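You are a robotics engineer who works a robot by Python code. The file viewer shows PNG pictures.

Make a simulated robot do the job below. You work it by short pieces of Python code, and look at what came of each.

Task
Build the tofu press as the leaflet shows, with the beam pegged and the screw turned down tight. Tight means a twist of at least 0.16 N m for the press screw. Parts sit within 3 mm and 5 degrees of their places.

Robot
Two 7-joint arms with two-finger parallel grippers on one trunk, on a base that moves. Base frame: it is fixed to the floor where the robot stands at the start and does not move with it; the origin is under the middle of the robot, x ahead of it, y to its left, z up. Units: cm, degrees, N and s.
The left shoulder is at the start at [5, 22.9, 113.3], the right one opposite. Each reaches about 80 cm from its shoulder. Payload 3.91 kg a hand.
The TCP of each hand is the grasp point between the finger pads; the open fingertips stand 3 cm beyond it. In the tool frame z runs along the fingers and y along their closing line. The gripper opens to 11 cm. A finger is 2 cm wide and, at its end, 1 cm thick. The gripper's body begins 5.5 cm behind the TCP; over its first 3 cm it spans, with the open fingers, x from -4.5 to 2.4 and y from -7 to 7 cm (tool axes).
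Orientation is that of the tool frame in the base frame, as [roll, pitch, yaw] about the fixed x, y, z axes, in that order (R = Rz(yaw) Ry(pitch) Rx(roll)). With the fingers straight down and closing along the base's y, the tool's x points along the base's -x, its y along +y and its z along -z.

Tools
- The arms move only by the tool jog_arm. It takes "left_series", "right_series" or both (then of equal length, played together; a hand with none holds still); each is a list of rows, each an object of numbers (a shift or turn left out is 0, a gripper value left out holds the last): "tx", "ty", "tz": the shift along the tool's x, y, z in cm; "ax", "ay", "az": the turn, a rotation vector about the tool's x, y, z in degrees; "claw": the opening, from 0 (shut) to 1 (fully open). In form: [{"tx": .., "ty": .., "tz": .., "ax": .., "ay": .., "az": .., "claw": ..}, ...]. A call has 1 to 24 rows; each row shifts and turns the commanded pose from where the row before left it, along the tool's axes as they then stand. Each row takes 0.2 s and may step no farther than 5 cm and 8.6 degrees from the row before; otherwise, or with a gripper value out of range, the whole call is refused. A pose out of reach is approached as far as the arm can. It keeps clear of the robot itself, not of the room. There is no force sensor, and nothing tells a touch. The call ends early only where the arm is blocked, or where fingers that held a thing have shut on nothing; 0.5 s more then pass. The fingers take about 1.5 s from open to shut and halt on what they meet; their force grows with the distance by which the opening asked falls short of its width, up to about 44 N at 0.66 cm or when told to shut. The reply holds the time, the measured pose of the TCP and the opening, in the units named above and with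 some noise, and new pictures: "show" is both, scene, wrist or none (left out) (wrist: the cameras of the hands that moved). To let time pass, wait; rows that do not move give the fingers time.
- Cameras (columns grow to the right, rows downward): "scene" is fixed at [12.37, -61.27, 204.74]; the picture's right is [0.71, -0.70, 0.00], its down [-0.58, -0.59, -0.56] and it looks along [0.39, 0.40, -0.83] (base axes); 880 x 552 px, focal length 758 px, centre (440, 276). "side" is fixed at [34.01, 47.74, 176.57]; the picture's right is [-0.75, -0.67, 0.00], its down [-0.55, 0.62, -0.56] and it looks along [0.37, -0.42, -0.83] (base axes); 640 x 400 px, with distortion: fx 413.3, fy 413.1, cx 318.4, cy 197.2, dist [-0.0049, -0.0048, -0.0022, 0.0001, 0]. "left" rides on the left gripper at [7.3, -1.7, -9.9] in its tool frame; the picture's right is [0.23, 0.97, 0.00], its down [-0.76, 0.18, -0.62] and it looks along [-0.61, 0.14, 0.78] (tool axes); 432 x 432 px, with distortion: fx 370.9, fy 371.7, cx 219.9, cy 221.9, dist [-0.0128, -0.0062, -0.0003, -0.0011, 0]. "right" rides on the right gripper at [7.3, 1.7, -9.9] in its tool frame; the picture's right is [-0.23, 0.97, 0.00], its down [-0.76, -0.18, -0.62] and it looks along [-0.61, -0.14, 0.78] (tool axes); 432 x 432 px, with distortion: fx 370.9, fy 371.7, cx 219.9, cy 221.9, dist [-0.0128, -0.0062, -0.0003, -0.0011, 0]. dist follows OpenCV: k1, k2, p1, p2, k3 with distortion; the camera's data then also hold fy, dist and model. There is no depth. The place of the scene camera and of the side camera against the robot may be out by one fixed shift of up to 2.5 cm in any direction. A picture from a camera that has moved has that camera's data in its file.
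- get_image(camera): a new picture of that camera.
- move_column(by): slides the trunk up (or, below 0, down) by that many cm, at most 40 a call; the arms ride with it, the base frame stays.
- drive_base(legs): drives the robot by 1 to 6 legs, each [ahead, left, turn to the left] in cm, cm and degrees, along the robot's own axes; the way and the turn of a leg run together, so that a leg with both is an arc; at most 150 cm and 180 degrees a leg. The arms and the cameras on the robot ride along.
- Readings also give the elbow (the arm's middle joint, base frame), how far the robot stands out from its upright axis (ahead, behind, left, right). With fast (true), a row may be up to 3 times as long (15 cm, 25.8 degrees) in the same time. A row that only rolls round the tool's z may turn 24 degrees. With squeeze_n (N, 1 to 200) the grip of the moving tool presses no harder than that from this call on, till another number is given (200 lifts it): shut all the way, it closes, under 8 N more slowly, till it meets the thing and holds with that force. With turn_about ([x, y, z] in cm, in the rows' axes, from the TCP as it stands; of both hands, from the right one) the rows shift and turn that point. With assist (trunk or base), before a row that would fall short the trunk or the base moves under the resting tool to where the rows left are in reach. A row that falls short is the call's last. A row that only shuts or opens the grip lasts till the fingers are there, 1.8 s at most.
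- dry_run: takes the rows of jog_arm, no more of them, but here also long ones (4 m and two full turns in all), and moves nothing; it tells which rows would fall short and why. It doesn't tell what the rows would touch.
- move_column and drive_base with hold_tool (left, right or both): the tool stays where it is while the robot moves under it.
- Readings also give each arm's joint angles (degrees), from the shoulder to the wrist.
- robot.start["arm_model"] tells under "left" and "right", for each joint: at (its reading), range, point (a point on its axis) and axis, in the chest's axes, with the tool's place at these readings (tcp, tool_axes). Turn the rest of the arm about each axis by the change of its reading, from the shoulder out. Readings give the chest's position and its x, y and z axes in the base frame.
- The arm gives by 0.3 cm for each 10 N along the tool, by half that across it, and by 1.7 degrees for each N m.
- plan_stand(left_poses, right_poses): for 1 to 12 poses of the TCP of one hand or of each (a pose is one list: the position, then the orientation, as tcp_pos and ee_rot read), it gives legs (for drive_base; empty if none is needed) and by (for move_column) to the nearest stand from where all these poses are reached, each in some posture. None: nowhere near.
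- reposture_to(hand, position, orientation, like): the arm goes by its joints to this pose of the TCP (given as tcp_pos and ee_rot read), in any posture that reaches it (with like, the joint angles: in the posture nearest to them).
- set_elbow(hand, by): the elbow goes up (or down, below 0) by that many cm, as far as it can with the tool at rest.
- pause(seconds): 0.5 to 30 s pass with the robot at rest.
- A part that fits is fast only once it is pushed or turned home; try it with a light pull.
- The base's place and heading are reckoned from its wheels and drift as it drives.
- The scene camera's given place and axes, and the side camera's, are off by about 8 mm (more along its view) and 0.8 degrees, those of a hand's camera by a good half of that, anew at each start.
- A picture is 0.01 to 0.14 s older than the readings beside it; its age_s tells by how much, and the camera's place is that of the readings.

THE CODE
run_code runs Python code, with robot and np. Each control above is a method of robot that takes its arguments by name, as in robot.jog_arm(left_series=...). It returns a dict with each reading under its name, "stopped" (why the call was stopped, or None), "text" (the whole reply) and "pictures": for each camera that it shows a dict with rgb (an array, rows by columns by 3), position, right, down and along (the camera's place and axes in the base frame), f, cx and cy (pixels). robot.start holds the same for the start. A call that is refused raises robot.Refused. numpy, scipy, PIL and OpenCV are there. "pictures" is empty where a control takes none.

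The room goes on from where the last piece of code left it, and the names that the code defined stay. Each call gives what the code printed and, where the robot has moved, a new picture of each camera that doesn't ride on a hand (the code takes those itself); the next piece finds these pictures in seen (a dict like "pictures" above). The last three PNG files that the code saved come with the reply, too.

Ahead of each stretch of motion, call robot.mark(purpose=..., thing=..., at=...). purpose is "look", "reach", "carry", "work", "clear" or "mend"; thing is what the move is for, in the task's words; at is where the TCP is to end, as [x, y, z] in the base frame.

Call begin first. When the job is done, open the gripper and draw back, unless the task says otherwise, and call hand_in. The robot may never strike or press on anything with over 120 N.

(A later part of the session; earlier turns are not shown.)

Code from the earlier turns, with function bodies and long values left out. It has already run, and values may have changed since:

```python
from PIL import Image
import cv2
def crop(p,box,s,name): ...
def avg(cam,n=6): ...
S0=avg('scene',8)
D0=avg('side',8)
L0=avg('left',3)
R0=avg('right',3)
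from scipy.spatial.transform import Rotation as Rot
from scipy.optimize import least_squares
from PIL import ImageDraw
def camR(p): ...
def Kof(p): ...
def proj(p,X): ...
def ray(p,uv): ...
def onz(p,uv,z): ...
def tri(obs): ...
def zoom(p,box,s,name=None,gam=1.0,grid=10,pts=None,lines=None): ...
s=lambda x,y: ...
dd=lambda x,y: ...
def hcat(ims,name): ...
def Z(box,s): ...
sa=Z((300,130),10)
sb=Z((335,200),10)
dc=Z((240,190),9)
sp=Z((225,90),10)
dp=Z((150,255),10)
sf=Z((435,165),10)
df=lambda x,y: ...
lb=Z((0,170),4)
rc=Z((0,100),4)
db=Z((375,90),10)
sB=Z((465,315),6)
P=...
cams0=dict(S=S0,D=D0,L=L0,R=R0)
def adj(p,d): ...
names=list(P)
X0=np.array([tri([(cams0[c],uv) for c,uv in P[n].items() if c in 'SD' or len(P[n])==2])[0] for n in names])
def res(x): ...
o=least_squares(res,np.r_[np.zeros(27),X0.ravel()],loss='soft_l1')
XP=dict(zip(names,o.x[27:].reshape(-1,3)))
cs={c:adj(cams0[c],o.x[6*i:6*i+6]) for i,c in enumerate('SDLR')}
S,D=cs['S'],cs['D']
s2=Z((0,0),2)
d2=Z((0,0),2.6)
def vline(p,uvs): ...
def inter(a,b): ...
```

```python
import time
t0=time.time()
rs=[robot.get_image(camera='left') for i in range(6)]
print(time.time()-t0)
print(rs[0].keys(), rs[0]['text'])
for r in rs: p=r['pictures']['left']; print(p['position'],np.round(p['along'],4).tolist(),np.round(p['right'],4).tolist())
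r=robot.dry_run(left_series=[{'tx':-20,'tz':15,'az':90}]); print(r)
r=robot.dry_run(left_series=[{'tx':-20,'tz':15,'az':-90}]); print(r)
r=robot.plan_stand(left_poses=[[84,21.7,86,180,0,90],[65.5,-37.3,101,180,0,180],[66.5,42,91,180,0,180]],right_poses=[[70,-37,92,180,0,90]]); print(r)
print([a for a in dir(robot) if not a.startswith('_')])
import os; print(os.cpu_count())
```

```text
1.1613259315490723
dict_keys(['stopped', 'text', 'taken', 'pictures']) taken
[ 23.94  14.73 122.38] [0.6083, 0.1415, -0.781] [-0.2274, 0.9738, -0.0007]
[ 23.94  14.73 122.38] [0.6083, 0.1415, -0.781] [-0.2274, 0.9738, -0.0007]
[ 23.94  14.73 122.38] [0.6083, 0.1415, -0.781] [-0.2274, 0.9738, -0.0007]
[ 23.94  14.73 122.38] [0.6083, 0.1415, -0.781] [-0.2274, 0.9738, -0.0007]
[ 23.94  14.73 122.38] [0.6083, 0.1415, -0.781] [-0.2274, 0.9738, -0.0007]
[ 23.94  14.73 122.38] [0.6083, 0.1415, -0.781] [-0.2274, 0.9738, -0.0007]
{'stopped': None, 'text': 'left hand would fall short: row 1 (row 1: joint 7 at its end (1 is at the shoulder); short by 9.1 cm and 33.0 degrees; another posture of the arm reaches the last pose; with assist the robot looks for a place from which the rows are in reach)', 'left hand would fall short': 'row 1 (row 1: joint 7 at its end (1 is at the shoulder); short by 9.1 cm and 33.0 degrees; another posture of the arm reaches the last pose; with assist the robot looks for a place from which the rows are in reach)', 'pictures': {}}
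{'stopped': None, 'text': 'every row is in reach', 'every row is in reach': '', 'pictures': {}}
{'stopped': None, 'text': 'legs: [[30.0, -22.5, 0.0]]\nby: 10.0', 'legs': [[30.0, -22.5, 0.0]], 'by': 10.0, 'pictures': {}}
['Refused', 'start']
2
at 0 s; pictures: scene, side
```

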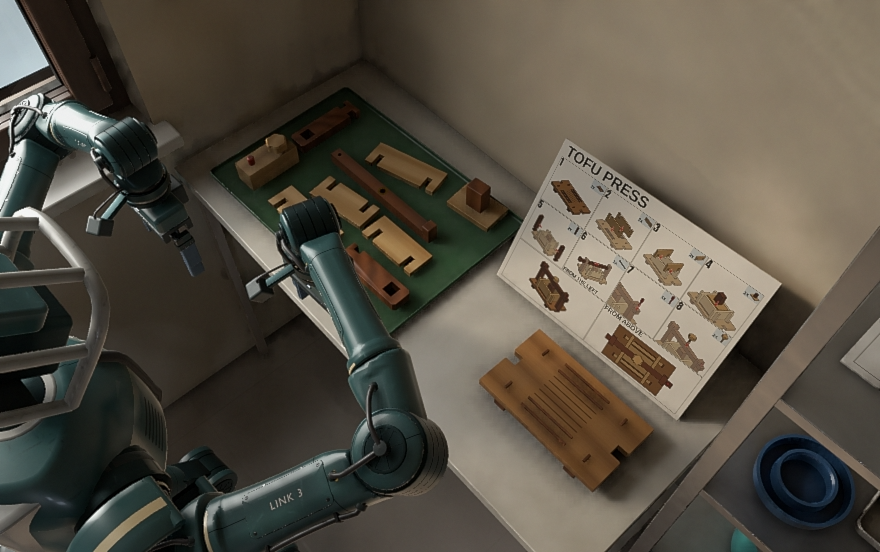

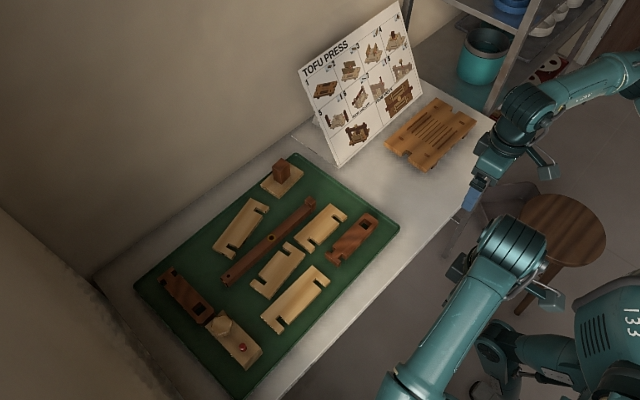

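```python
lib=r'''
from scipy.ndimage import map_coordinates, gaussian_filter, binary_dilation
inv=np.linalg.inv
def TT(R=None,t=(0,0,0)):
    T=np.eye(4); T[:3,3]=t
    if R is not None: T[:3,:3]=R
    return T
def rv(v): return cv2.Rodrigues(np.radians(np.array(v,float)))[0]
def Rx(a): return TT(rv([a,0,0]))
def Ry(a): return TT(rv([0,a,0]))
def Rz(a): return TT(rv([0,0,a]))
def Tr(x=0,y=0,z=0): return TT(None,(x,y,z))
def D6(d): return TT(rv(d[3:6]),d[:3])
def L6(T): return np.r_[T[:3,3],np.degrees(Rot.from_matrix(T[:3,:3]).as_rotvec())]
def ap(T,X): return np.asarray(X,float)@T[:3,:3].T+T[:3,3]
def rpy(T): return Rot.from_matrix(T[:3,:3]).as_euler('xyz',degrees=True)
def Tof(pos,r): return TT(Rot.from_euler('xyz',r,degrees=True).as_matrix(),pos)
def mount(sg):
    ph=np.radians(13.16); ti=np.arctan(.8); e=np.array([np.cos(ph),sg*np.sin(ph),0]); z=np.array([0,0,1.])
    al=-e*np.sin(ti)+z*np.cos(ti); ri=np.cross(z,e); return TT(np.c_[ri,np.cross(al,ri),al],7.5*e-9.9*z)
MNT={'L':mount(-1),'R':mount(1)}; HN={'L':'left','R':'right','S':'scene','D':'side'}
def camT(p): return TT(camR(p),p['position'])
def ext(poly,a,b,ax):
    P=np.array(poly,float); A=np.insert(P,ax,a,1); B=np.insert(P,ax,b,1); n=len(P); E=[]
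    for i in range(n): j=(i+1)%n; E+=[(A[i],A[j]),(B[i],B[j]),(A[i],B[i])]
    return E
def boxE(x0,x1,y0,y1,z0,z1): return ext([(x0,y0),(x1,y0),(x1,y1),(x0,y1)],z0,z1,2)
def circ(cx,cy,z,r,n=12):
    a=np.arange(n+1)*2*np.pi/n; r=r/np.cos(np.pi/n); P=np.c_[cx+r*np.cos(a),cy+r*np.sin(a),np.full(n+1,z)]; return [(P[i],P[i+1]) for i in range(n)]
def geom(kind,d):
    if kind in('LW','SW'):
        L,H,T,sc,sw,sd=d; a,b=sc-sw/2,sc+sw/2; h=H-sd; t=T/2
        E=ext([(-L/2,0),(L/2,0),(L/2,H),(b,H),(b,h),(a,h),(a,H),(-a,H),(-a,h),(-b,h),(-b,H),(-L/2,H)],-t,t,1)
        B=[(-L/2,L/2,-t,t,0,h),(-L/2,-b,-t,t,0,H),(-a,a,-t,t,0,H),(b,L/2,-t,t,0,H)]
    elif kind=='P':
        W,T,H,f,n,nw,z0,z1,ww,c=d; w=W/2;t=T/2;m=nw/2;q=ww/2
        E=ext([(-w,0),(w,0),(w,f),(m,f),(m,n),(w,n),(w,H-c),(w-c,H),(-w+c,H),(-w,H-c),(-w,n),(-m,n),(-m,f),(-w,f)],-t,t,1)+ext([(-q,z0),(q,z0),(q,z1),(-q,z1)],-t,t,1)
        B=[(-w,w,-t,t,0,f),(-m,m,-t,t,0,z0),(-w,w,-t,t,n,z0),(-w,-q,-t,t,n,H-c),(q,w,-t,t,n,H-c),(-w+c,w-c,-t,t,z1,H),(-w+c/2,w-c/2,-t,t,z1,H-c/2)]
    elif kind=='BM':
        W,H,xt,h0,h1,hh,xp,rp,rn=d; w=W/2
        E=ext([(-h1,0),(xt,0),(xt,H),(-h0,H),(-h0,hh),(-h1,hh)],-w,w,1)+circ(xp,0,H,rp)+circ(0,0,H,rn)
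        B=[(-h1,xt,-w,w,0,H),(-h1,-h0,-w,w,0,hh)]
    elif kind=='F':
        a,b,t,c,e,h=d; B=[(-a/2,a/2,-b/2,b/2,0,t),(-c/2,c/2,-e/2,e/2,t,h)]; E=boxE(*B[0])+boxE(*B[1])
    elif kind=='H':
        a,b,h=d; B=[(-a/2,a/2,-b/2,b/2,0,h)]; E=boxE(*B[0])
    elif kind=='B':
        W,L,T,nw,nd,rc,rg,rw,rh,rl,sy,sl,sw=d; w=W/2;l=L/2;m=nw/2
        E=ext([(-w,-l),(-m,-l),(-m,-l+nd),(m,-l+nd),(m,-l),(w,-l),(w,l),(m,l),(m,l-nd),(-m,l-nd),(-m,l),(-w,l)],-T,0,2)
        B=[(-w,-m,-l,l,-T,0),(m,w,-l,l,-T,0),(-w,w,-l+nd,l-nd,-T,0)]
        for s in(-1,1):
            for u in(-1,1):
                x=s*rc+u*(rg+rw)/2; b=(x-rw/2,x+rw/2,-rl/2,rl/2,0,rh); B.append(b); E+=boxE(*b)
                b=(s*rc-sl/2,s*rc+sl/2,u*sy-sw/2,u*sy+sw/2,0,rh); B.append(b); E+=boxE(*b)
    else: E,B=XG[kind](d)
    return np.array(E),np.array(B,float)
def hidden(o,X,B,eps=.03):
    if len(B)==0: return np.zeros(len(X),bool)
    d=X-o; d=np.where(np.abs(d)<1e-9,1e-9,d); lo=B[:,0::2]+eps; hi=B[:,1::2]-eps
    t1=(lo[None]-o)/d[:,None]; t2=(hi[None]-o)/d[:,None]
    tn=np.minimum(t1,t2).max(2); tf=np.maximum(t1,t2).min(2)
    return ((tn<tf)&(tn<1)&(tf>0)).any(1)
def par(name,val,sig): G[name]=np.array(val,float); PRI[name]=(np.array(val,float),np.broadcast_to(np.array(sig,float),np.shape(val)).copy())
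def inst(name,kind,T0,parent=None,sig=(1,1,1,5,5,5)):
    # delta: shift and turn in the parent's axes, about the part's origin
    I[name]=dict(kind=kind,T0=T0.copy(),parent=parent); par('p:'+name,np.zeros(6),sig)
def toolT(sn,h): return SN[sn]['tool'][h]@D6(G['v:%s:%s'%(sn,h)])
def relT(name):
    i=I[name]; d=G['p:'+name]; return TT(rv(d[3:])@i['T0'][:3,:3],i['T0'][:3,3]+d[:3])
def poseT(name,sn=None):
    p=I[name]['parent']; T=relT(name)
    if p is None: return T
    if p in('L','R'): return toolT(sn,p)@T
    return poseT(p,sn)@T
def pdeps(name,sn):
    p=I[name]['parent']
    return ['p:'+name]+([] if p is None else ['v:%s:%s'%(sn,p)] if p in('L','R') else pdeps(p,sn))
def viewT(sn,c):
    if c in 'SD': return camT(SN[sn]['pic'][c])@D6(G['c:'+c])
    return toolT(sn,c)@MNT[c]@D6(G['c:'+c])
def vdeps(sn,c): return ['c:'+c,'k:'+c]+([] if c in 'SD' else ['v:%s:%s'%(sn,c)])
def view(sn,c):
    q=dict(SN[sn]['pic'][c]); T=viewT(sn,c); q['position']=T[:3,3]; q['right'],q['down'],q['along']=T[:3,:3].T
    k=G['k:'+c]; q['fy']=q.get('fy',q['f'])+k[0]; q['f']=q['f']+k[0]; q['cx']=q['cx']+k[1]; q['cy']=q['cy']+k[2]; return q
VS=[.03,.03,.03,.06,.06,.06]
def addsnap(sn,pics,objs,tool=None):
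    tl=dict(tool or {})
    for h in 'LR':
        if h in pics: tl[h]=camT(pics[h])@inv(MNT[h])
    SN[sn]=dict(pic=pics,tool=tl,objs=list(objs),mask={},img={})
    for h in tl: par('v:%s:%s'%(sn,h),np.zeros(6),VS)
    for c,p in pics.items():
        a=p['rgb'].astype(np.float32); g=gaussian_filter(a,(1.,1.,0))
        m=(g[...,2]>g[...,0]*1.02+1)&(g[...,2]>g[...,1]*.85)
        m=cv2.morphologyEx(m.astype(np.uint8),cv2.MORPH_OPEN,np.ones((3,3),np.uint8))>0
        if c in 'LR':
            v,u=np.mgrid[:432,:432]; m|=(v>274+u*.1435) if c=='L' else (v>345-u*.139)
        SN[sn]['mask'][c]=binary_dilation(m,iterations=3); SN[sn]['img'][c]=gaussian_filter(a,(.5,.5,0))
def samples(sn,c,name,step=3.,q=None):
    q=q or view(sn,c); k=I[name]['kind']; E,_=geom(k,G['d:'+k]); T=poseT(name,sn)
    A=ap(T,E[:,0]);B=ap(T,E[:,1]); a=proj(q,A);b=proj(q,B); ln=np.minimum(np.linalg.norm(b-a,axis=1),1500); ei=[];tt=[]
    for i,l in enumerate(ln):
        if l<1.2: continue
        n=max(1,int((l-3)/step)); ei+=[i]*n; tt+=list(.5+(np.arange(n)-(n-1)/2)*step/l)
    ei=np.array(ei,int);tt=np.array(tt); X=A[ei]+(B-A)[ei]*tt[:,None]; uv=proj(q,X); tg=proj(q,X+1e-3*(B-A)[ei])-uv; tg/=np.linalg.norm(tg,axis=1)[:,None]+1e-12
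    Hh,W=q['rgb'].shape[:2]; ok=((X-q['position'])@q['along']>2)&(uv[:,0]>3)&(uv[:,0]<W-4)&(uv[:,1]>3)&(uv[:,1]<Hh-4)
    for o in set(SN[sn]['objs']+[name]):
        ko=I[o]['kind']; Ti=inv(poseT(o,sn)); ok&=~hidden(ap(Ti,q['position']),ap(Ti,X),geom(ko,G['d:'+ko])[1],.004 if o==name else .02)
    ij=np.clip(np.round(uv).astype(int),0,[W-1,Hh-1])
    if k!='FG': ok&=~SN[sn]['mask'][c][ij[:,1],ij[:,0]]
    return ei[ok],tt[ok],uv[ok],tg[ok]
def match(sn,c,name,w=2.5,thr=3.):
    ei,tt,uv,tg=samples(sn,c,name,2. if c in 'SD' else 4.)
    if len(ei)==0: OB.pop((sn,c,name),None); return
    nr=np.c_[-tg[:,1],tg[:,0]]; s=np.arange(-w-1,w+1.01,.25); im=SN[sn]['img'][c]; pr=0
    for k in(-1,0,1):
        Q=uv[:,None]+s[None,:,None]*nr[:,None]+k*tg[:,None]*(.8 if c in 'SD' else 1.3)
        pr=pr+np.stack([map_coordinates(im[...,ch],[Q[...,1],Q[...,0]],order=1,mode='nearest') for ch in range(3)],-1)/3
    g=np.linalg.norm(pr[:,4:]-pr[:,:-4],axis=2); s=s[2:-2]
    pk=(g[:,1:-1]>=g[:,:-2])&(g[:,1:-1]>g[:,2:]); sc=np.where(pk,g[:,1:-1]**.7*np.exp(-.5*(s[1:-1]/(.7*w))**2),0)
    # a peak nearer to another parallel model edge is that edge's
    dl=uv[None]-uv[:,None]; dn=(dl*nr[:,None]).sum(2); dt=(dl*tg[:,None]).sum(2); nb=(np.abs(dt)<2.5)&(np.abs(tg@tg.T)>.9)&(ei[None]!=ei[:,None])
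    up=np.where(nb&(dn>0),dn,99).min(1); lo=np.where(nb&(dn<=0),dn,-99).max(1)
    if w<=4: sc=np.where((s[None,1:-1]<up[:,None]*.55)&(s[None,1:-1]>lo[:,None]*.55),sc,0)
    j=sc.argmax(1)+1; r=np.arange(len(j)); g0,g1,g2=g[r,j-1],g[r,j],g[r,j+1]; off=s[j]+.25*.5*(g0-g2)/np.minimum(g0-2*g1+g2,-1e-6)
    ok=(sc.max(1)>0)&(g1>thr)&(np.minimum(up,-lo)>1.6)
    wt=np.clip(g1/15,.3,1)
    if ok.sum()==0: OB.pop((sn,c,name),None); return
    OB[(sn,c,name)]=dict(ei=ei[ok],tt=tt[ok],uv=(uv+off[:,None]*nr)[ok],nr=nr[ok],wt=wt[ok]/.9)
def addpts(sn,c,name,X,uv,sig=.7,tag='pts'):
    X=np.repeat(np.array(X,float).reshape(-1,3),2,0); uv=np.repeat(np.array(uv,float).reshape(-1,2),2,0)
    OB[(sn,c,name,tag)]=dict(X=X,uv=uv,nr=np.tile(np.eye(2),(len(X)//2,1)),wt=np.full(len(X),1/sig))
_gc={}
def geomE(k):
    key=(k,G['d:'+k].tobytes())
    if key not in _gc:
        if len(_gc)>500:_gc.clear()
        _gc[key]=geom(k,G['d:'+k])[0]
    return _gc[key]
def resid(key):
    sn,c,name=key[:3]; o=OB[key]
    if 'X' in o: X=o['X']
    else: E=geomE(I[name]['kind'])[o['ei']]; X=E[:,0]+(E[:,1]-E[:,0])*o['tt'][:,None]
    return ((proj(view(sn,c),ap(poseT(name,sn),X))-o['uv'])*o['nr']).sum(1)
def deps(key):
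    sn,c,name=key[:3]; return list(dict.fromkeys(vdeps(sn,c)+pdeps(name,sn)+([] if 'X' in OB[key] else ['d:'+I[name]['kind']])))
COV={}
def solve(free=None,keys=None,it=3,cs=.6):
    keys=[k for k in (list(OB) if keys is None else keys) if k in OB]
    al=list(dict.fromkeys(d for k in keys for d in deps(k))); free=[f for f in al if (free is None or (free(f) if callable(free) else f in free))]
    keys=[k for k in keys if any(d in free for d in deps(k))]
    ix={};n=0
    for f in free: m=np.where(PRI[f][1]>0)[0]; ix[f]=(m,np.arange(n,n+len(m))); n+=len(m)
    if n==0: return
    for _ in range(it):
        A=np.zeros((n,n));b=np.zeros(n)
        for f in free:
            m,j=ix[f]; w=1/PRI[f][1][m]**2; A[j,j]+=w; b[j]-=w*(G[f]-PRI[f][0])[m]
        for k in keys:
            r=resid(k); J=[];jj=[]
            for f in deps(k):
                if f not in ix: continue
                for m,j in zip(*ix[f]):
                    x=G[f][m]; G[f][m]=x+1e-4; J.append((resid(k)-r)/1e-4); G[f][m]=x; jj.append(j)
            if not jj: continue
            J=np.array(J); w=OB[k]['wt']**2*(1/np.sqrt(1+(r/2)**2) if 'X' in OB[k] else 1/(1+(r/cs)**2))
            A[np.ix_(jj,jj)]+=(J*w)@J.T; b[jj]-=(J*w)@r
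        dx=np.linalg.solve(A,b)
        for f in free: m,j=ix[f]; G[f][m]+=dx[j]
    sd=np.sqrt(np.diag(inv(A)))
    for f in free: m,j=ix[f]; COV[f]=np.zeros(len(G[f])); COV[f][m]=sd[j]
def fit(keys,free,ws=(4,2.5,1.5),extra=()):
    for w in ws:
        for k in keys: match(*k,w=w)
        solve(free,list(keys)+list(extra),it=3,cs=max(.5,w/3))
def stat(keys): 
    return ' '.join('%s/%s/%s:%d,%.2f'%(k[0],k[1],k[2],len(OB[k]['uv']),np.median(np.abs(resid(k)))) for k in keys if k in OB)
def over(sn,c,box=None,s=2,names=None,gam=.75,grid=0,name=None):
    q=view(sn,c); box=box or (0,0,q['rgb'].shape[1],350 if c in 'LR' else q['rgb'].shape[0])
    im=zoom(q,box,s,None,gam,grid); d=ImageDraw.Draw(im)
    for n in (SN[sn]['objs'] if names is None else names):
        for u,v in samples(sn,c,n,6./s,q)[2]:
            x,y=(u+.5-box[0])*s,(v+.5-box[1])*s; d.rectangle([x-.5,y-.5,x+.5,y+.5],fill='cyan' if I[n]['parent'] in('L','R') else 'magenta')
    if name: im.save(name)
    return im
'''
open('lib.py','w').write(lib); G={};PRI={};I={};SN={};OB={};XG={}; exec(lib)
for h,p in (('L',L0),('R',R0)): T=camT(p)@inv(MNT[h]); print(T[:3,3],rpy(T))
for c in 'SDLR':
    par('c:'+c,np.zeros(6),[1.5]*3+[.5]*3 if c in 'SD' else [.3]*3+[.35]*3); par('k:'+c,[0,-.5,-.5],0)
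    G['c:'+c]=L6(inv(camT(cams0[c]))@camT(cs[c])); G['k:'+c][:]=0; PRI['k:'+c][0][:]=0
par('d:LW',[17,6,1,5.95,1.3,3],.2); par('d:SW',[14,6,1,4.55,1.3,3],.2)
par('d:P',[4.6,2,16.5,1,2.9,2,12.4,14.8,2.3,.5],.3); par('d:BM',[2.1,2.2,15.2,13,14.6,3.2,13.85,.3,.45],.3)
par('d:F',[7.7,10.7,1,3,3.8,7],.2); par('d:H',[12,5,4.5],.2)
par('d:B',[15,26,1.6,2.25,2.1,4.6,1.4,.35,.35,9.5,8.85,1.6,.4],.15)
inst('tray','H',Tr(70,20,83),None,(0,0,.5,0,0,0))
FL=(1,1,0,0,0,5)
def flat(name,kind,org,zdir,t):
    z=np.r_[zdir[:2],0]; z/=np.linalg.norm(z); y=np.array([0,0,1.]); inst(name,kind,Tr(-70,-20,0)@TT(np.c_[np.cross(y,z),y,z],[org[0],org[1],t/2]),'tray',FL)
for n,k in(('LW1','LW'),('LW2','LW'),('SW1','SW')):
    a=(XP[n+'a']+XP[n+'b'])/2; e=XP[n+'a']-XP[n+'b']+XP[n+'d']-XP[n+'c']; flat(n,k,a,np.array([-e[1],e[0]]),1)
e=XP['SW2a']-XP['SW2b']+XP['SW2d']-XP['SW2c']; flat('SW2','SW',(XP['SW2c']+XP['SW2d'])/2,np.array([e[1],-e[0]]),1)
print('P1',onz(cs['L'],[lb(615,286),lb(599,379),lb(583,282),lb(533,275),lb(524,367)],85.03),onz(cs['R'],[rc(1248,349),rc(1257,446),rc(1266,334),rc(1278,457)],85.03))
print('P2',onz(D,[dp(66,238),dp(222,108),dp(515,695),dp(640,572)],85.03),onz(S,[sp(1222,100),sp(1352,205)],85.03))
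print('BM',onz(S,[sa(308,238),sa(395,180)],85.22),onz(S,[sa(1290,1130),sa(1368,1082)],83.),tri([(S,sa(1368,950)),(D,dc(627,50))]),tri([(S,sa(1222,962)),(D,dc(640,130))]))
```

```text
[ 31.24  16.43 112.48] [-179.96   -0.    179.99]
[ 40.82  -8.93 110.58] [179.98  -0.02 179.97]
P1 [[58.27 13.63 85.03]
 [62.87 13.59 85.03]
 [58.33 12.55 85.03]
 [58.39 10.87 85.03]
 [62.86 10.92 85.03]] [[58.63 -2.46 85.03]
 [62.13 -2.47 85.03]
 [58.24 -1.93 85.03]
 [62.68 -1.89 85.03]]
P2 [[87.73 44.76 85.03]
 [87.71 40.29 85.03]
 [71.57 44.61 85.03]
 [71.65 40.99 85.03]] [[87.73 44.76 85.03]
 [87.6  40.2  85.03]]
BM [[74.48 34.62 85.22]
 [76.87 34.61 85.22]] [[74.02  4.37 83.  ]
 [75.95  4.14 83.  ]] (array([76.22,  4.38, 86.78]), [0.0, 0.0]) (array([74.04,  6.18, 86.77]), [0.2, 0.2])
at 0 s; pictures: none, as the robot has not moved
```

```python
par('d:P',[4.5,2,16.1,1,2.7,2,11.85,14.2,2.3,.5],.3); par('d:BM',[2.1,2.2,15.2,13.1,14.9,3.7,13.85,.3,.45],.3)
flat('P1','P',[60.58,13.6],np.array([-.005,-1]),2); flat('P2','P',[87.7,42.52],np.array([-1,.015]),2)
inst('BM','BM',Tr(75.41-70,19.28-20,0)@Rz(89),'tray',FL)
inst('F','F',Tr(87.3-70,3.75-20,0)@Rz(3.8),'tray',FL)
inst('H','H',Tr(63.5-70,42.05-20,0)@Rz(-.5),'tray',FL)
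inst('B','B',Tr(65.56,-37.27,85.37)@Rz(-2.3),None,(1,1,1,0,0,3))
ALL=['LW1','LW2','SW1','SW2','P1','P2','BM','F','H','B']
addsnap('s0',cams0,ALL)
for h in 'LR': PRI['v:s0:'+h][1][:]=[.15,.15,.1,.1,.1,.1]
K0=[('s0',c,n) for c in 'SDLR' for n in ALL]
t0=time.time()
fit(K0,lambda f:f[:2]!='d:',(2.5,)); fit(K0,None,(2,1.5,1.5,1.2)); print(time.time()-t0)
def dump(pre):
    for k in G:
        if k.startswith(pre): print(k,G[k],'+-',COV.get(k))
dump(('d:','c:'))
for n in ALL: T=poseT(n); print(n,T[:3,3],rpy(T))
print(stat(K0))
over('s0','S',(220,85,520,320),5,name='a.png',gam=.6)
hcat([over('s0','S',(465,315,675,505),4),over('s0','D',(150,150,390,380),4)],'b.png')
def vcat(ims,name):
    W=max(i.width for i in ims);H=sum(i.height for i in ims);o=Image.new('RGB',(W,H));x=0
    for i in ims:o.paste(i,(0,x));x+=i.height
    o.save(name)
vcat([over('s0','L',(0,190,432,340),4),over('s0','R',(0,150,432,340),4)],'c.png')
```

```text
2.318617582321167
c:S [-0.14  0.92  1.52  0.16  0.11  0.13] +- [0.45 0.43 0.43 0.15 0.16 0.17]
c:D [-0.17  0.76  0.57 -0.04  0.    0.04] +- [0.38 0.44 0.32 0.21 0.19 0.18]
c:L [-0.05  0.05 -0.49  0.15  0.37  0.29] +- [0.23 0.23 0.21 0.21 0.21 0.18]
c:R [ 0.08  0.03  0.3   0.16 -0.19 -0.07] +- [0.23 0.22 0.22 0.19 0.21 0.18]
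d:LW [17.03  6.03  1.12  6.09  1.25  2.99] +- [0.07 0.04 0.04 0.03 0.05 0.07]
d:SW [14.03  6.03  1.13  4.6   1.26  3.01] +- [0.06 0.04 0.03 0.03 0.04 0.05]
d:P [ 4.44  2.06 16.16  1.13  2.79  2.01 11.86 14.3   2.42  0.52] +- [0.03 0.04 0.07 0.08 0.09 0.11 0.07 0.07 0.06 0.07]
d:BM [ 2.42  2.37 15.25 13.1  14.95  3.81 13.85  0.3   0.45] +- [0.03 0.06 0.2  0.19 0.18 0.08 0.3  0.3  0.3 ]
d:F [ 7.21 10.7   1.19  3.    3.78  6.77] +- [0.07 0.07 0.06 0.08 0.08 0.09]
d:H [12.02  5.05  4.56] +- [0.07 0.06 0.05]
d:B [15.01 25.92  1.55  2.1   2.15  4.6   1.33  0.38  0.49  9.66  8.83  1.56  0.41] +- [0.06 0.09 0.05 0.05 0.06 0.02 0.06 0.04 0.04 0.1  0.05 0.08 0.07]
LW1 [63.57 26.12 83.26] [ 90.     0.   -91.23]
LW2 [87.06 22.39 83.26] [ 90.     0.   -77.09]
SW1 [71.95  8.17 83.26] [ 90.    0.  -90.7]
SW2 [65.82 23.48 83.26] [90.    0.   95.89]
P1 [60.6  13.68 83.76] [90.    0.   -0.32]
P2 [87.84 42.71 83.76] [ 90.     0.   -90.53]
BM [75.4  19.38 82.76] [ 0.    0.   88.74]
F [87.28  3.78 82.76] [0.   0.   3.94]
H [63.64 42.15 82.76] [ 0.    0.   -0.47]
B [ 65.45 -37.29  85.33] [ 0.    0.   -2.28]
s0/S/LW1:47,0.08 s0/S/LW2:144,0.09 s0/S/SW1:139,0.10 s0/S/SW2:120,0.08 s0/S/P1:128,0.12 s0/S/P2:119,0.15 s0/S/BM:205,0.08 s0/S/F:149,0.12 s0/S/H:116,0.11 s0/S/B:421,0.13 s0/D/LW1:61,0.10 s0/D/LW2:96,0.09 s0/D/SW1:60,0.10 s0/D/SW2:42,0.05 s0/D/P1:106,0.18 s0/D/P2:71,0.10 s0/D/BM:177,0.09 s0/D/F:92,0.22 s0/D/H:54,0.12 s0/D/B:112,0.14 s0/L/LW1:96,0.12 s0/L/SW1:56,0.15 s0/L/SW2:58,0.16 s0/L/P1:87,0.16 s0/L/H:38,0.13 s0/R/SW1:43,0.14 s0/R/P1:64,0.13 s0/R/BM:33,0.16 s0/R/B:186,0.23
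at 0 s; pictures: a.png, b.png, c.png
```

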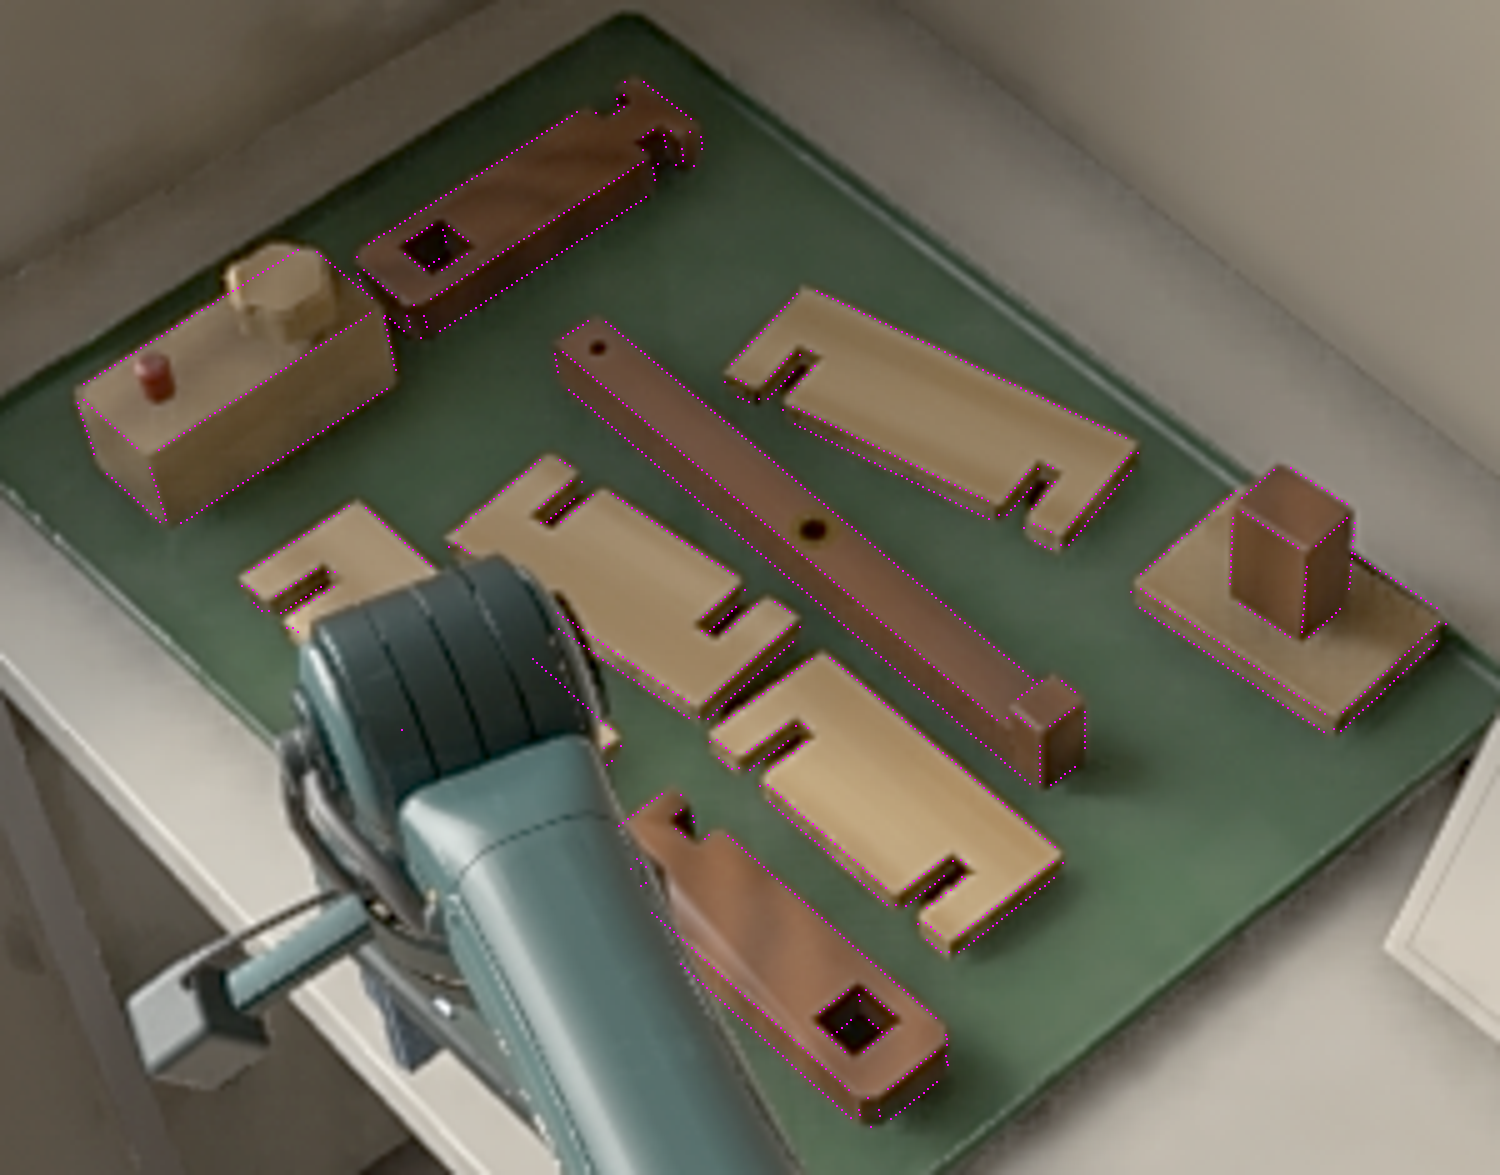

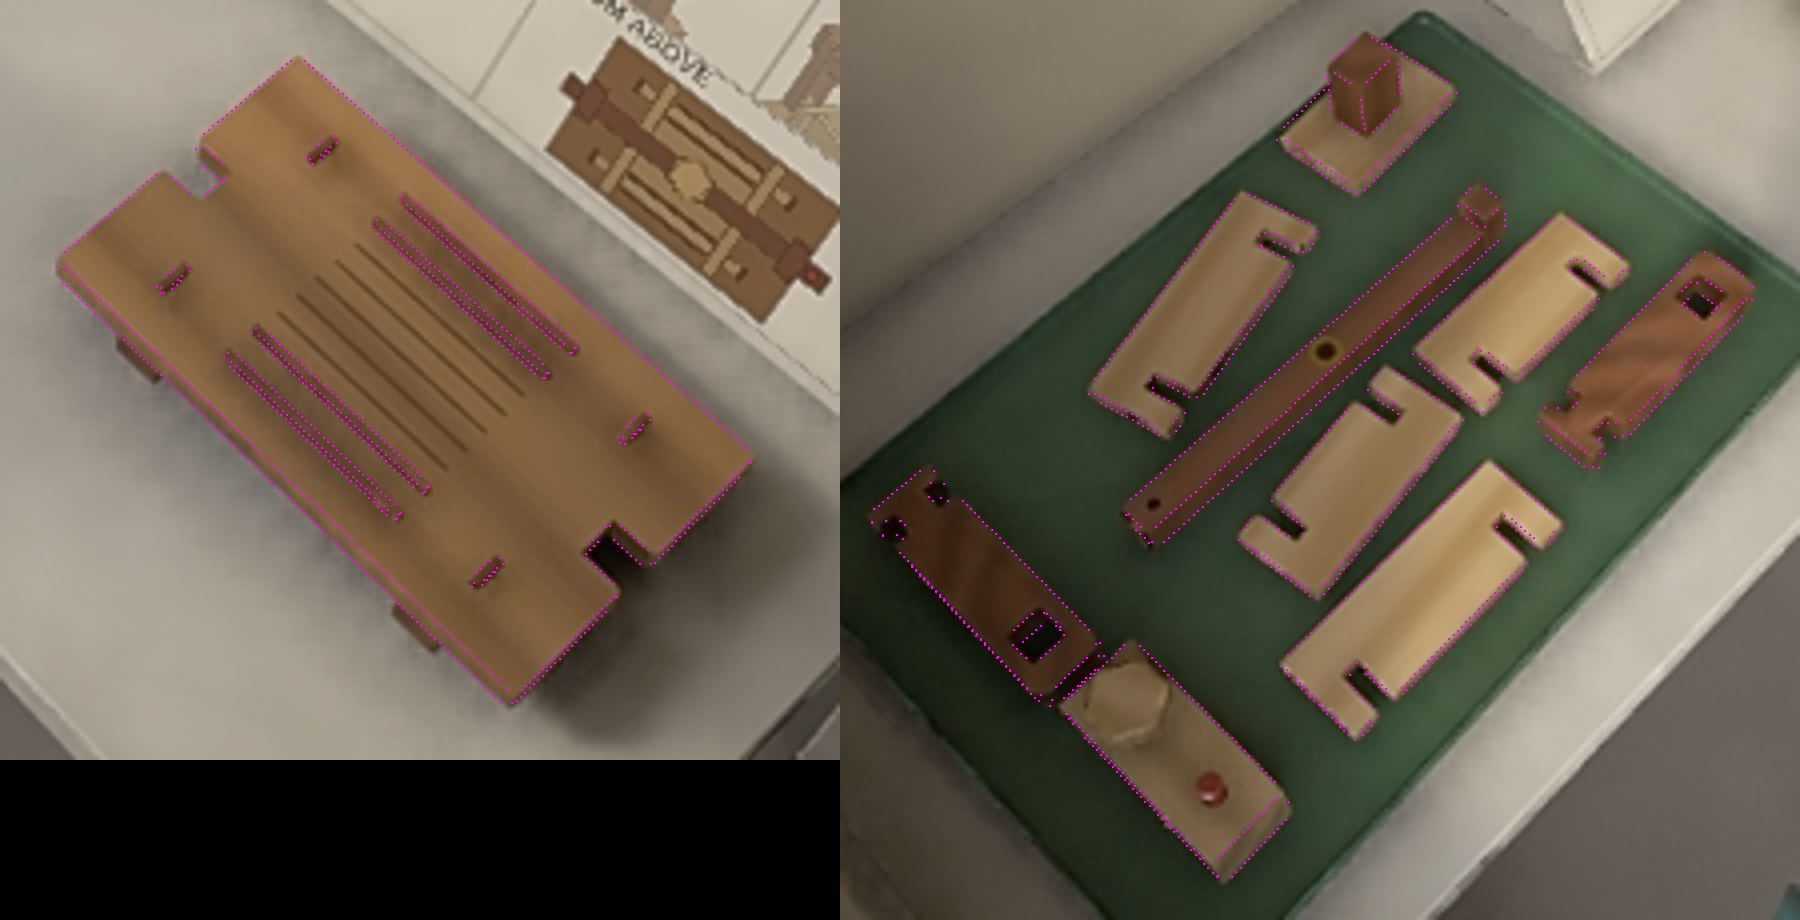

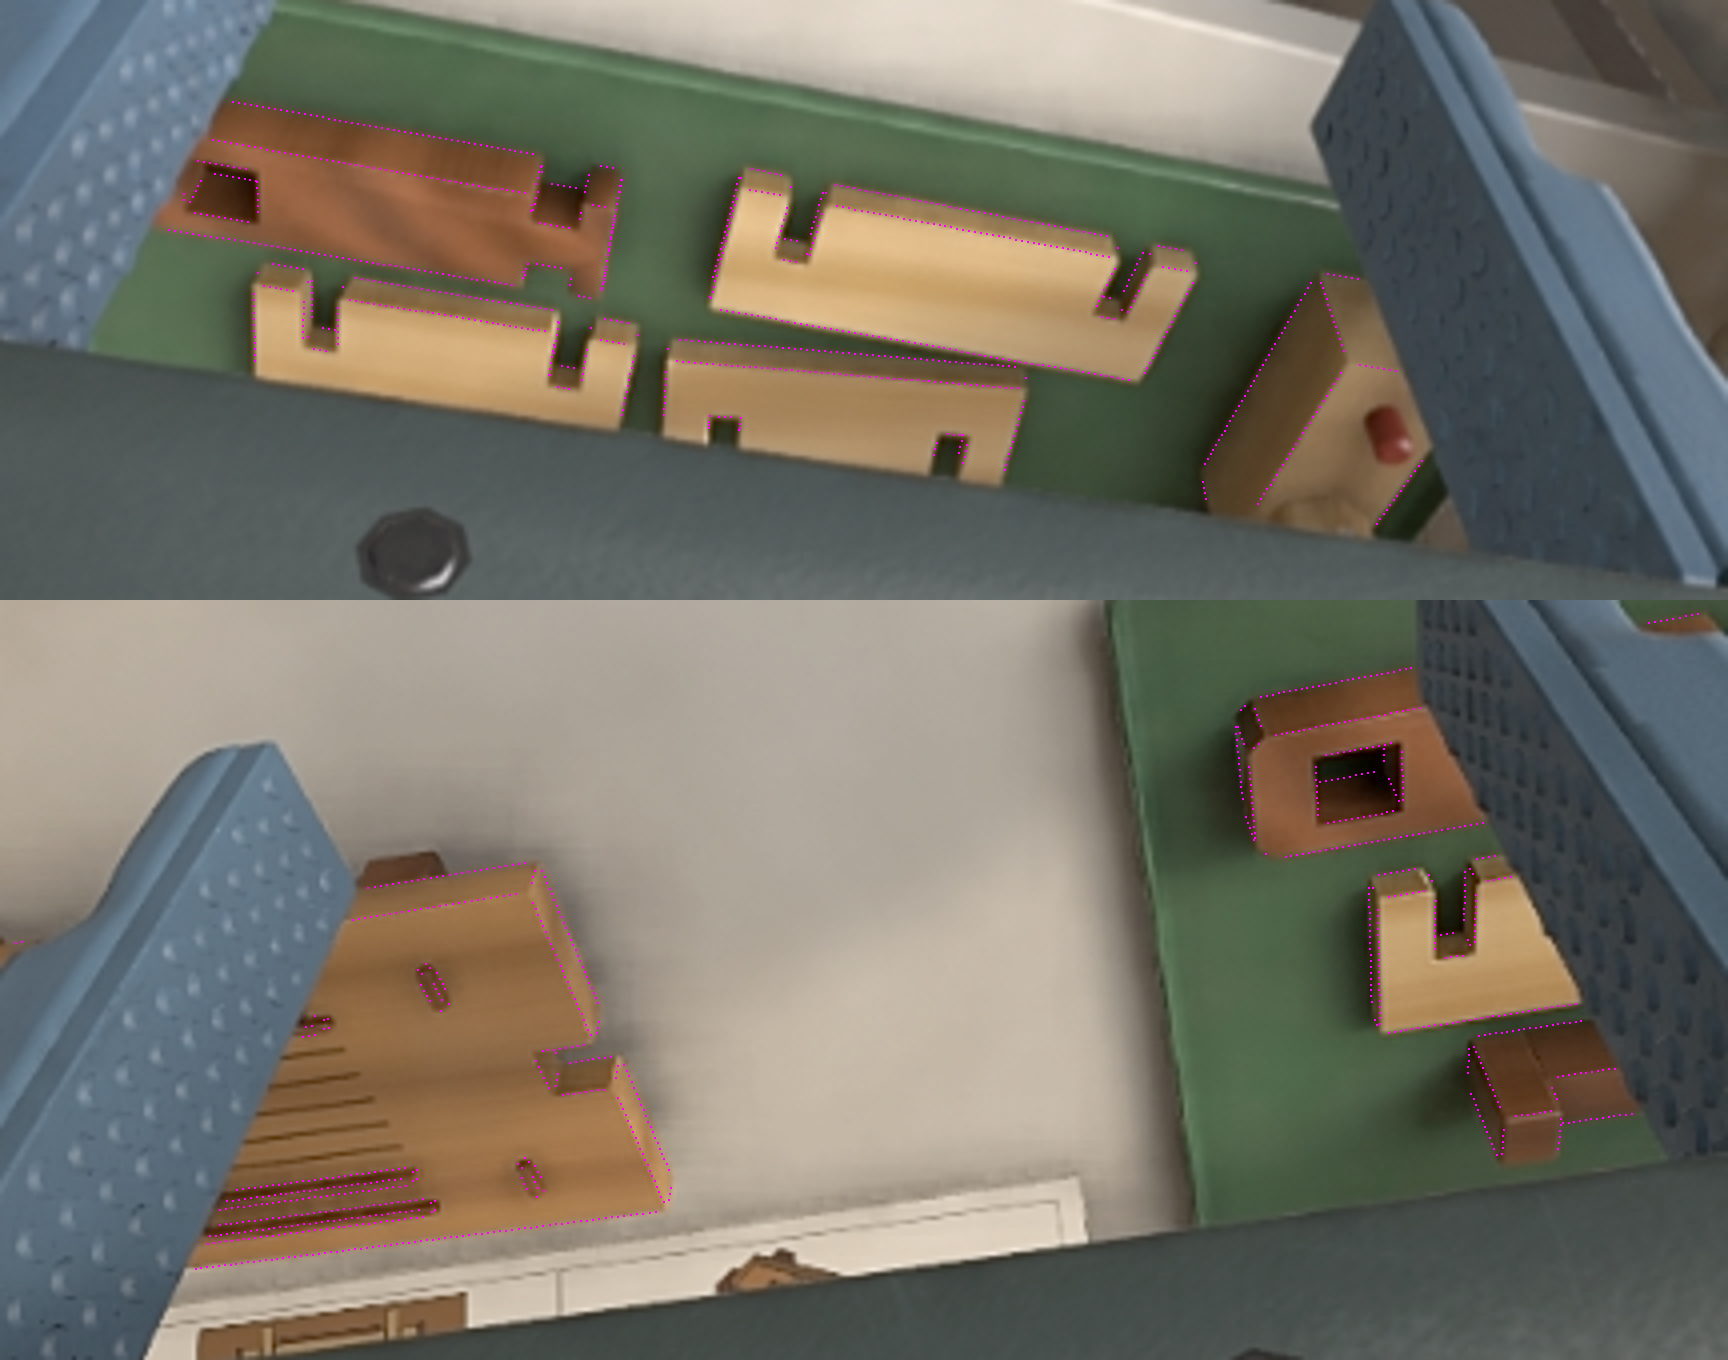

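```python
kin=r'''
AM={}
for h in 'LR':
    m=robot.start['arm_model'][HN[h]]; ax=np.array(m['axis']); ax/=np.linalg.norm(ax,axis=1)[:,None]; u,_,vt=np.linalg.svd(np.array(m['tool_axes']).T)
    AM[h]=dict(at=np.array(m['at']),rng=np.array(m['range']),pt=np.array(m['point']),ax=ax,T=TT(u@vt,m['tcp']))
def fk(h,q,C):
    m=AM[h]; T=C.copy(); P=[];A=[]
    for i in range(7):
        P.append(ap(T,m['pt'][i])); A.append(T[:3,:3]@m['ax'][i]); R=rv(m['ax'][i]*(q[i]-m['at'][i])); T=T@TT(R,m['pt'][i]-R@m['pt'][i])
    return T@m['T'],np.array(P),np.array(A)
def ik(h,Tg,q,C,n=30,ez=None):
    q=np.array(q,float); rg=AM[h]['rng']
    for _ in range(n):
        T,P,A=fk(h,q,C); e=np.r_[Tg[:3,3]-T[:3,3],20*Rot.from_matrix(Tg[:3,:3]@T[:3,:3].T).as_rotvec()]
        J=np.r_[np.cross(A,T[:3,3]-P).T,20*A.T]; ee=e
        if ez is not None:
            je=np.cross(A,P[3]-P)[:,2]; je[3:]=0; J=np.r_[J,.1*je[None]]; ee=np.r_[e,.1*(ez-P[3,2])]
        if np.abs(ee).max()<.005: break
        for k in range(3):
            dq=np.degrees(J.T@np.linalg.solve(J@J.T+.3*np.eye(len(J)),ee)); bad=((q<=rg[:,0])&(dq<0))|((q>=rg[:,1])&(dq>0))
            if not bad.any(): break
            J[:,bad]=0
        dq*=min(1,12/(np.abs(dq).max()+1e-9)); q=np.clip(q+dq,rg[:,0],rg[:,1])
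    return q,np.linalg.norm(e),P
def down(pos,az,tilt=0,roll=0):
    # fingers down, tool x (camera side) toward azimuth az; tilt>0 leans the fingers toward the tool's -x; roll about tool x
    return Tr(*pos)@Rz(az)@Rx(180)@Ry(-tilt)@Rx(roll)
def interp(A,B,s):
    r=Rot.from_matrix(A[:3,:3].T@B[:3,:3]).as_rotvec(); return TT(A[:3,:3]@Rot.from_rotvec(r*s).as_matrix(),A[:3,3]+(B[:3,3]-A[:3,3])*s)
def dist(A,B):
    d=L6(inv(A)@B); return np.linalg.norm(d[:3]),np.linalg.norm(d[3:])
def path(Ws,v=3.5,w=7.5,smooth=1.5,ease=True,n=None):
    Ds=[]
    for A,B in zip(Ws[:-1],Ws[1:]):
        a,b=dist(A,B); m=max(1,int(np.ceil(10*max(a/v,b/w)))); Ds+=[interp(A,B,i/m) for i in range(m)]
    Ds.append(Ws[-1]); Ds=np.array(Ds); k=int(smooth*10)
    if k and ease:
        Ds=np.r_[np.repeat(Ds[:1],2*k,0),Ds,np.repeat(Ds[-1:],2*k,0)]; cs_=np.r_[np.zeros((1,4,4)),np.cumsum(Ds,0)]; Ds=(cs_[2*k+1:]-cs_[:-2*k-1])/(2*k+1)
    N=n or max(1,int(np.ceil((len(Ds)-1)/10))); out=[]
    for i in range(1,N+1):
        x=i/N*(len(Ds)-1); j=min(int(x),len(Ds)-2); T=Ds[j]+(Ds[j+1]-Ds[j])*(x-j); u,_,vt=np.linalg.svd(T[:3,:3]); out.append(TT(u@vt,T[:3,3]))
    return out
def sim(h,q,Ws,C,label='',ez=None,pr=True):
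    T0=fk(h,q,C)[0]; worst=0; mg=999; j6=999;PP=[]
    for T in path([T0]+Ws):
        q,e,P=ik(h,T,q,C,ez=ez); worst=max(worst,e); rg=AM[h]['rng']; mg=min(mg,(q-rg[:,0]).min(),(rg[:,1]-q).min()); j6=min(j6,abs(q[5])); PP.append(P)
    if pr: print('%s %-9s err %.1f marg %3.0f minj6 %3.0f'%(h,label,worst,mg,j6),q.round().astype(int),'elb',P[3].round().astype(int),'wr',P[5].round().astype(int))
    return q
'''
open('kin.py','w').write(kin); exec(kin)
def handover(c,phi,side,off,a=45):
    # wall top-edge centre c; u = from right hand to left hand; a = right tool's lean from vertical
    u=np.array([np.cos(np.radians(phi)),np.sin(np.radians(phi)),0]); z=np.array([0,0,1.]); f=np.cross(u,z); s_,c_=np.sin(np.radians(a)),np.cos(np.radians(a))
    zr=u*s_-z*c_; zl=-u*c_-z*s_
    xl=f*side[0]; xr=f*side[1]
    return TT(np.c_[xl,np.cross(zl,xl),zl],c+zr*3-zl*2.55+xl*off),TT(np.c_[xr,np.cross(zr,xr),zr],c-zr*.5)
C=Tr(23,-12,113.4)@Rz(-20)
ql=AM['L']['at']; qr=AM['R']['at']; hc=np.array([62,-16,99.])
ql=sim('L',ql,[down([60.5,23,98],-91),down([60.5,23,86],-91)],C,'LW1')
for sr in (1,-1):
    TL,TR=handover(hc,70,(1,sr),3)
    q1=sim('L',ql,[down([60.5,23,94],-91),TL],C,'hand')
    q2=sim('R',qr,[down([58,-30,108],90 if sr==1 else 160),TR@Tr(0,0,-5),TR],C,'hand %d'%sr)
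    for az,pos in ((88,(70,-37.4,92)),(-92,(70,-37.4,92)),(88,(61,-37,92)),(-2,(65,-43.4,92)),(178,(65,-43.4,92)),(178,(65.7,-31.2,92))): sim('R',q2,[down(pos,az)],C,'pl %d'%az)
q=sim('L',q1,[down([84,19,86],-77)],C,'LW2')
q=sim('L',q,[down([69,6,86],-91)],C,'SW1')
q=sim('L',q,[handover(hc,70,(-1,1),3)[0]],C,'hand-')
q=sim('L',q,[down([87.3,3.8,91],-86)],C,'F')
q=sim('L',q,[down([65.5,-37.3,93.5],-92)],C,'Fpl')
q=sim('L',q,[down([76,42.7,87],-180,25)],C,'P2')
```

```text
L LW1       err 0.0 marg   1 minj6  70 [ 75 111 -97 128 -99  70 -53] elb [ 37  39 116] wr [ 61  23 105]
L hand      err 0.0 marg  14 minj6  58 [ 81  62 -81 115 -63  58  44] elb [ 60  27 111] wr [ 71  -1 112]
R hand 1    err 0.0 marg  20 minj6  17 [ 119   16 -123  111  -45   17   61] elb [ 43 -51 127] wr [ 57 -29 113]
R pl 88     err 0.0 marg  25 minj6  18 [ 103   17 -115   77  -72   73  -53] elb [ 45 -52 119] wr [ 70 -37 111]
R pl -92    err 0.0 marg   0 minj6  16 [ 120    2 -147   77  -37   54  112] elb [ 46 -45 127] wr [ 70 -37 111]
R pl 88     err 0.0 marg  25 minj6  18 [ 109   28 -119  103  -76   68  -40] elb [ 41 -56 122] wr [ 61 -37 111]
R pl -2     err 0.0 marg   9 minj6  18 [ 118   22 -138   90  -59   58   30] elb [ 41 -54 126] wr [ 65 -43 111]
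R pl 178    err 0.0 marg   0 minj6   0 [ 123   16 -147   90  132  -52   24] elb [ 42 -51 129] wr [ 65 -43 111]
R pl 178    err 0.0 marg   0 minj6   0 [ 125   -1 -144   90  141  -48   34] elb [ 45 -43 130] wr [ 66 -31 111]
L hand      err 0.0 marg  14 minj6  58 [ 81  62 -81 115 -63  58  44] elb [ 60  27 111] wr [ 71  -1 112]
R hand -1   err 0.0 marg  20 minj6  43 [ 92  25 -93 111 -85  43 -96] elb [ 43 -56 114] wr [ 57 -29 113]
R pl 88     err 0.0 marg  33 minj6  43 [  99   18 -109   77  -78   77  -52] elb [ 45 -53 117] wr [ 70 -37 111]
R pl -92    err 15.9 marg   0 minj6  28 [ 125    7 -147  108 -104   29 -172] elb [ 44 -47 130] wr [ 58 -34 107]
R pl 88     err 0.0 marg  30 minj6  43 [ 102   30 -110  103  -82   75  -39] elb [ 41 -58 119] wr [ 61 -37 111]
R pl -2     err 0.0 marg  25 minj6  42 [  94   34 -100   90  -87   82   38] elb [ 40 -59 115] wr [ 65 -43 111]
R pl 178    err 0.0 marg  29 minj6  44 [  98   33 -105   90  -83   79 -143] elb [ 40 -59 117] wr [ 65 -43 111]
R pl 178    err 0.0 marg  34 minj6  44 [  99   17 -106   90  -81   77 -128] elb [ 45 -52 117] wr [ 66 -31 111]
L LW2       err 0.0 marg  30 minj6  59 [ 77  70 -88  76 -92  79 -51] elb [ 57  30 111] wr [ 84  19 105]
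L SW1       err 0.0 marg  25 minj6  79 [  76   74  -91  119 -100   79  -26] elb [ 55  32 111] wr [ 69   6 105]
L hand-     err 0.0 marg  11 minj6  54 [  78   70  -79  128  -66   55 -130] elb [ 57  30 111] wr [ 65   1 112]
L F         err 0.0 marg  16 minj6  55 [ 87  50 -92  71 -90  86 -45] elb [ 63  22 112] wr [ 87   4 110]
L Fpl       err 0.0 marg  17 minj6  86 [ 89  -6 -91  63 -90  89  -4] elb [ 63  -7 113] wr [ 66 -37 113]
L P2        err 2.1 marg   0 minj6  40 [  64  106  -91   88  -89   40 -172] elb [ 40  39 115] wr [ 68  40 104]
at 0 s; pictures: none, as the robot has not moved
```

```python
LOG=[]
def keep(r):
    global RD
    RD=r; LOG.append({k:v for k,v in r.items() if k!='pictures'}); return r
robot.mark(purpose='reach',thing='first long wall',at=[60.5,23,86])
r=keep(robot.drive_base(legs=[[24.6,-8.2,-20]]))
print(r['text'])
pics={c:avg(HN[c],3) for c in 'SDLR'}
for h in 'LR': T=camT(pics[h])@inv(MNT[h]); print(T[:3,3],rpy(T))
hcat([zoom(pics['L'],(0,0,432,432),2,None,.8,0),zoom(pics['R'],(0,0,432,432),2,None,.8,0)],'a.png')
```

```text
t: 2.1
left_tcp_pos: [57.3, -7.35, 112.34]
left_ee_rot: [179.9, 0.0, 160.0]
left_width: 11.02
left_joint angles: [99.2, 44.0, -61.1, 123.3, -63.1, 114.6, -92.9]
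left_elbow: [63.53, 19.13, 118.09]
right_tcp_pos: [57.56, -34.49, 110.64]
right_ee_rot: [-180.0, 0.0, 159.9]
right_width: 10.99
right_joint angles: [117.2, 30.2, -93.4, 101.7, -64.9, 95.3, -107.9]
right_elbow: [37.86, -56.74, 125.97]
trunk travel left (down, up): [-35.3, 15.0]
robot x, y, heading: [22.2, -12.25, -20.2]
stands out: [45.2, 29.5, 50.1, 42.5]
chest position: [22.47, -11.99, 113.37]
chest axes: [[0.9393, -0.3431, -0.0003], [0.3431, 0.9393, 0.0001], [0.0002, -0.0002, 1.0]]
[ 57.21  -7.29 112.46] [180.    -0.12 159.96]
[ 57.5  -34.33 110.45] [179.95  -0.12 159.91]
at 2 s; pictures: scene, side, a.png
```

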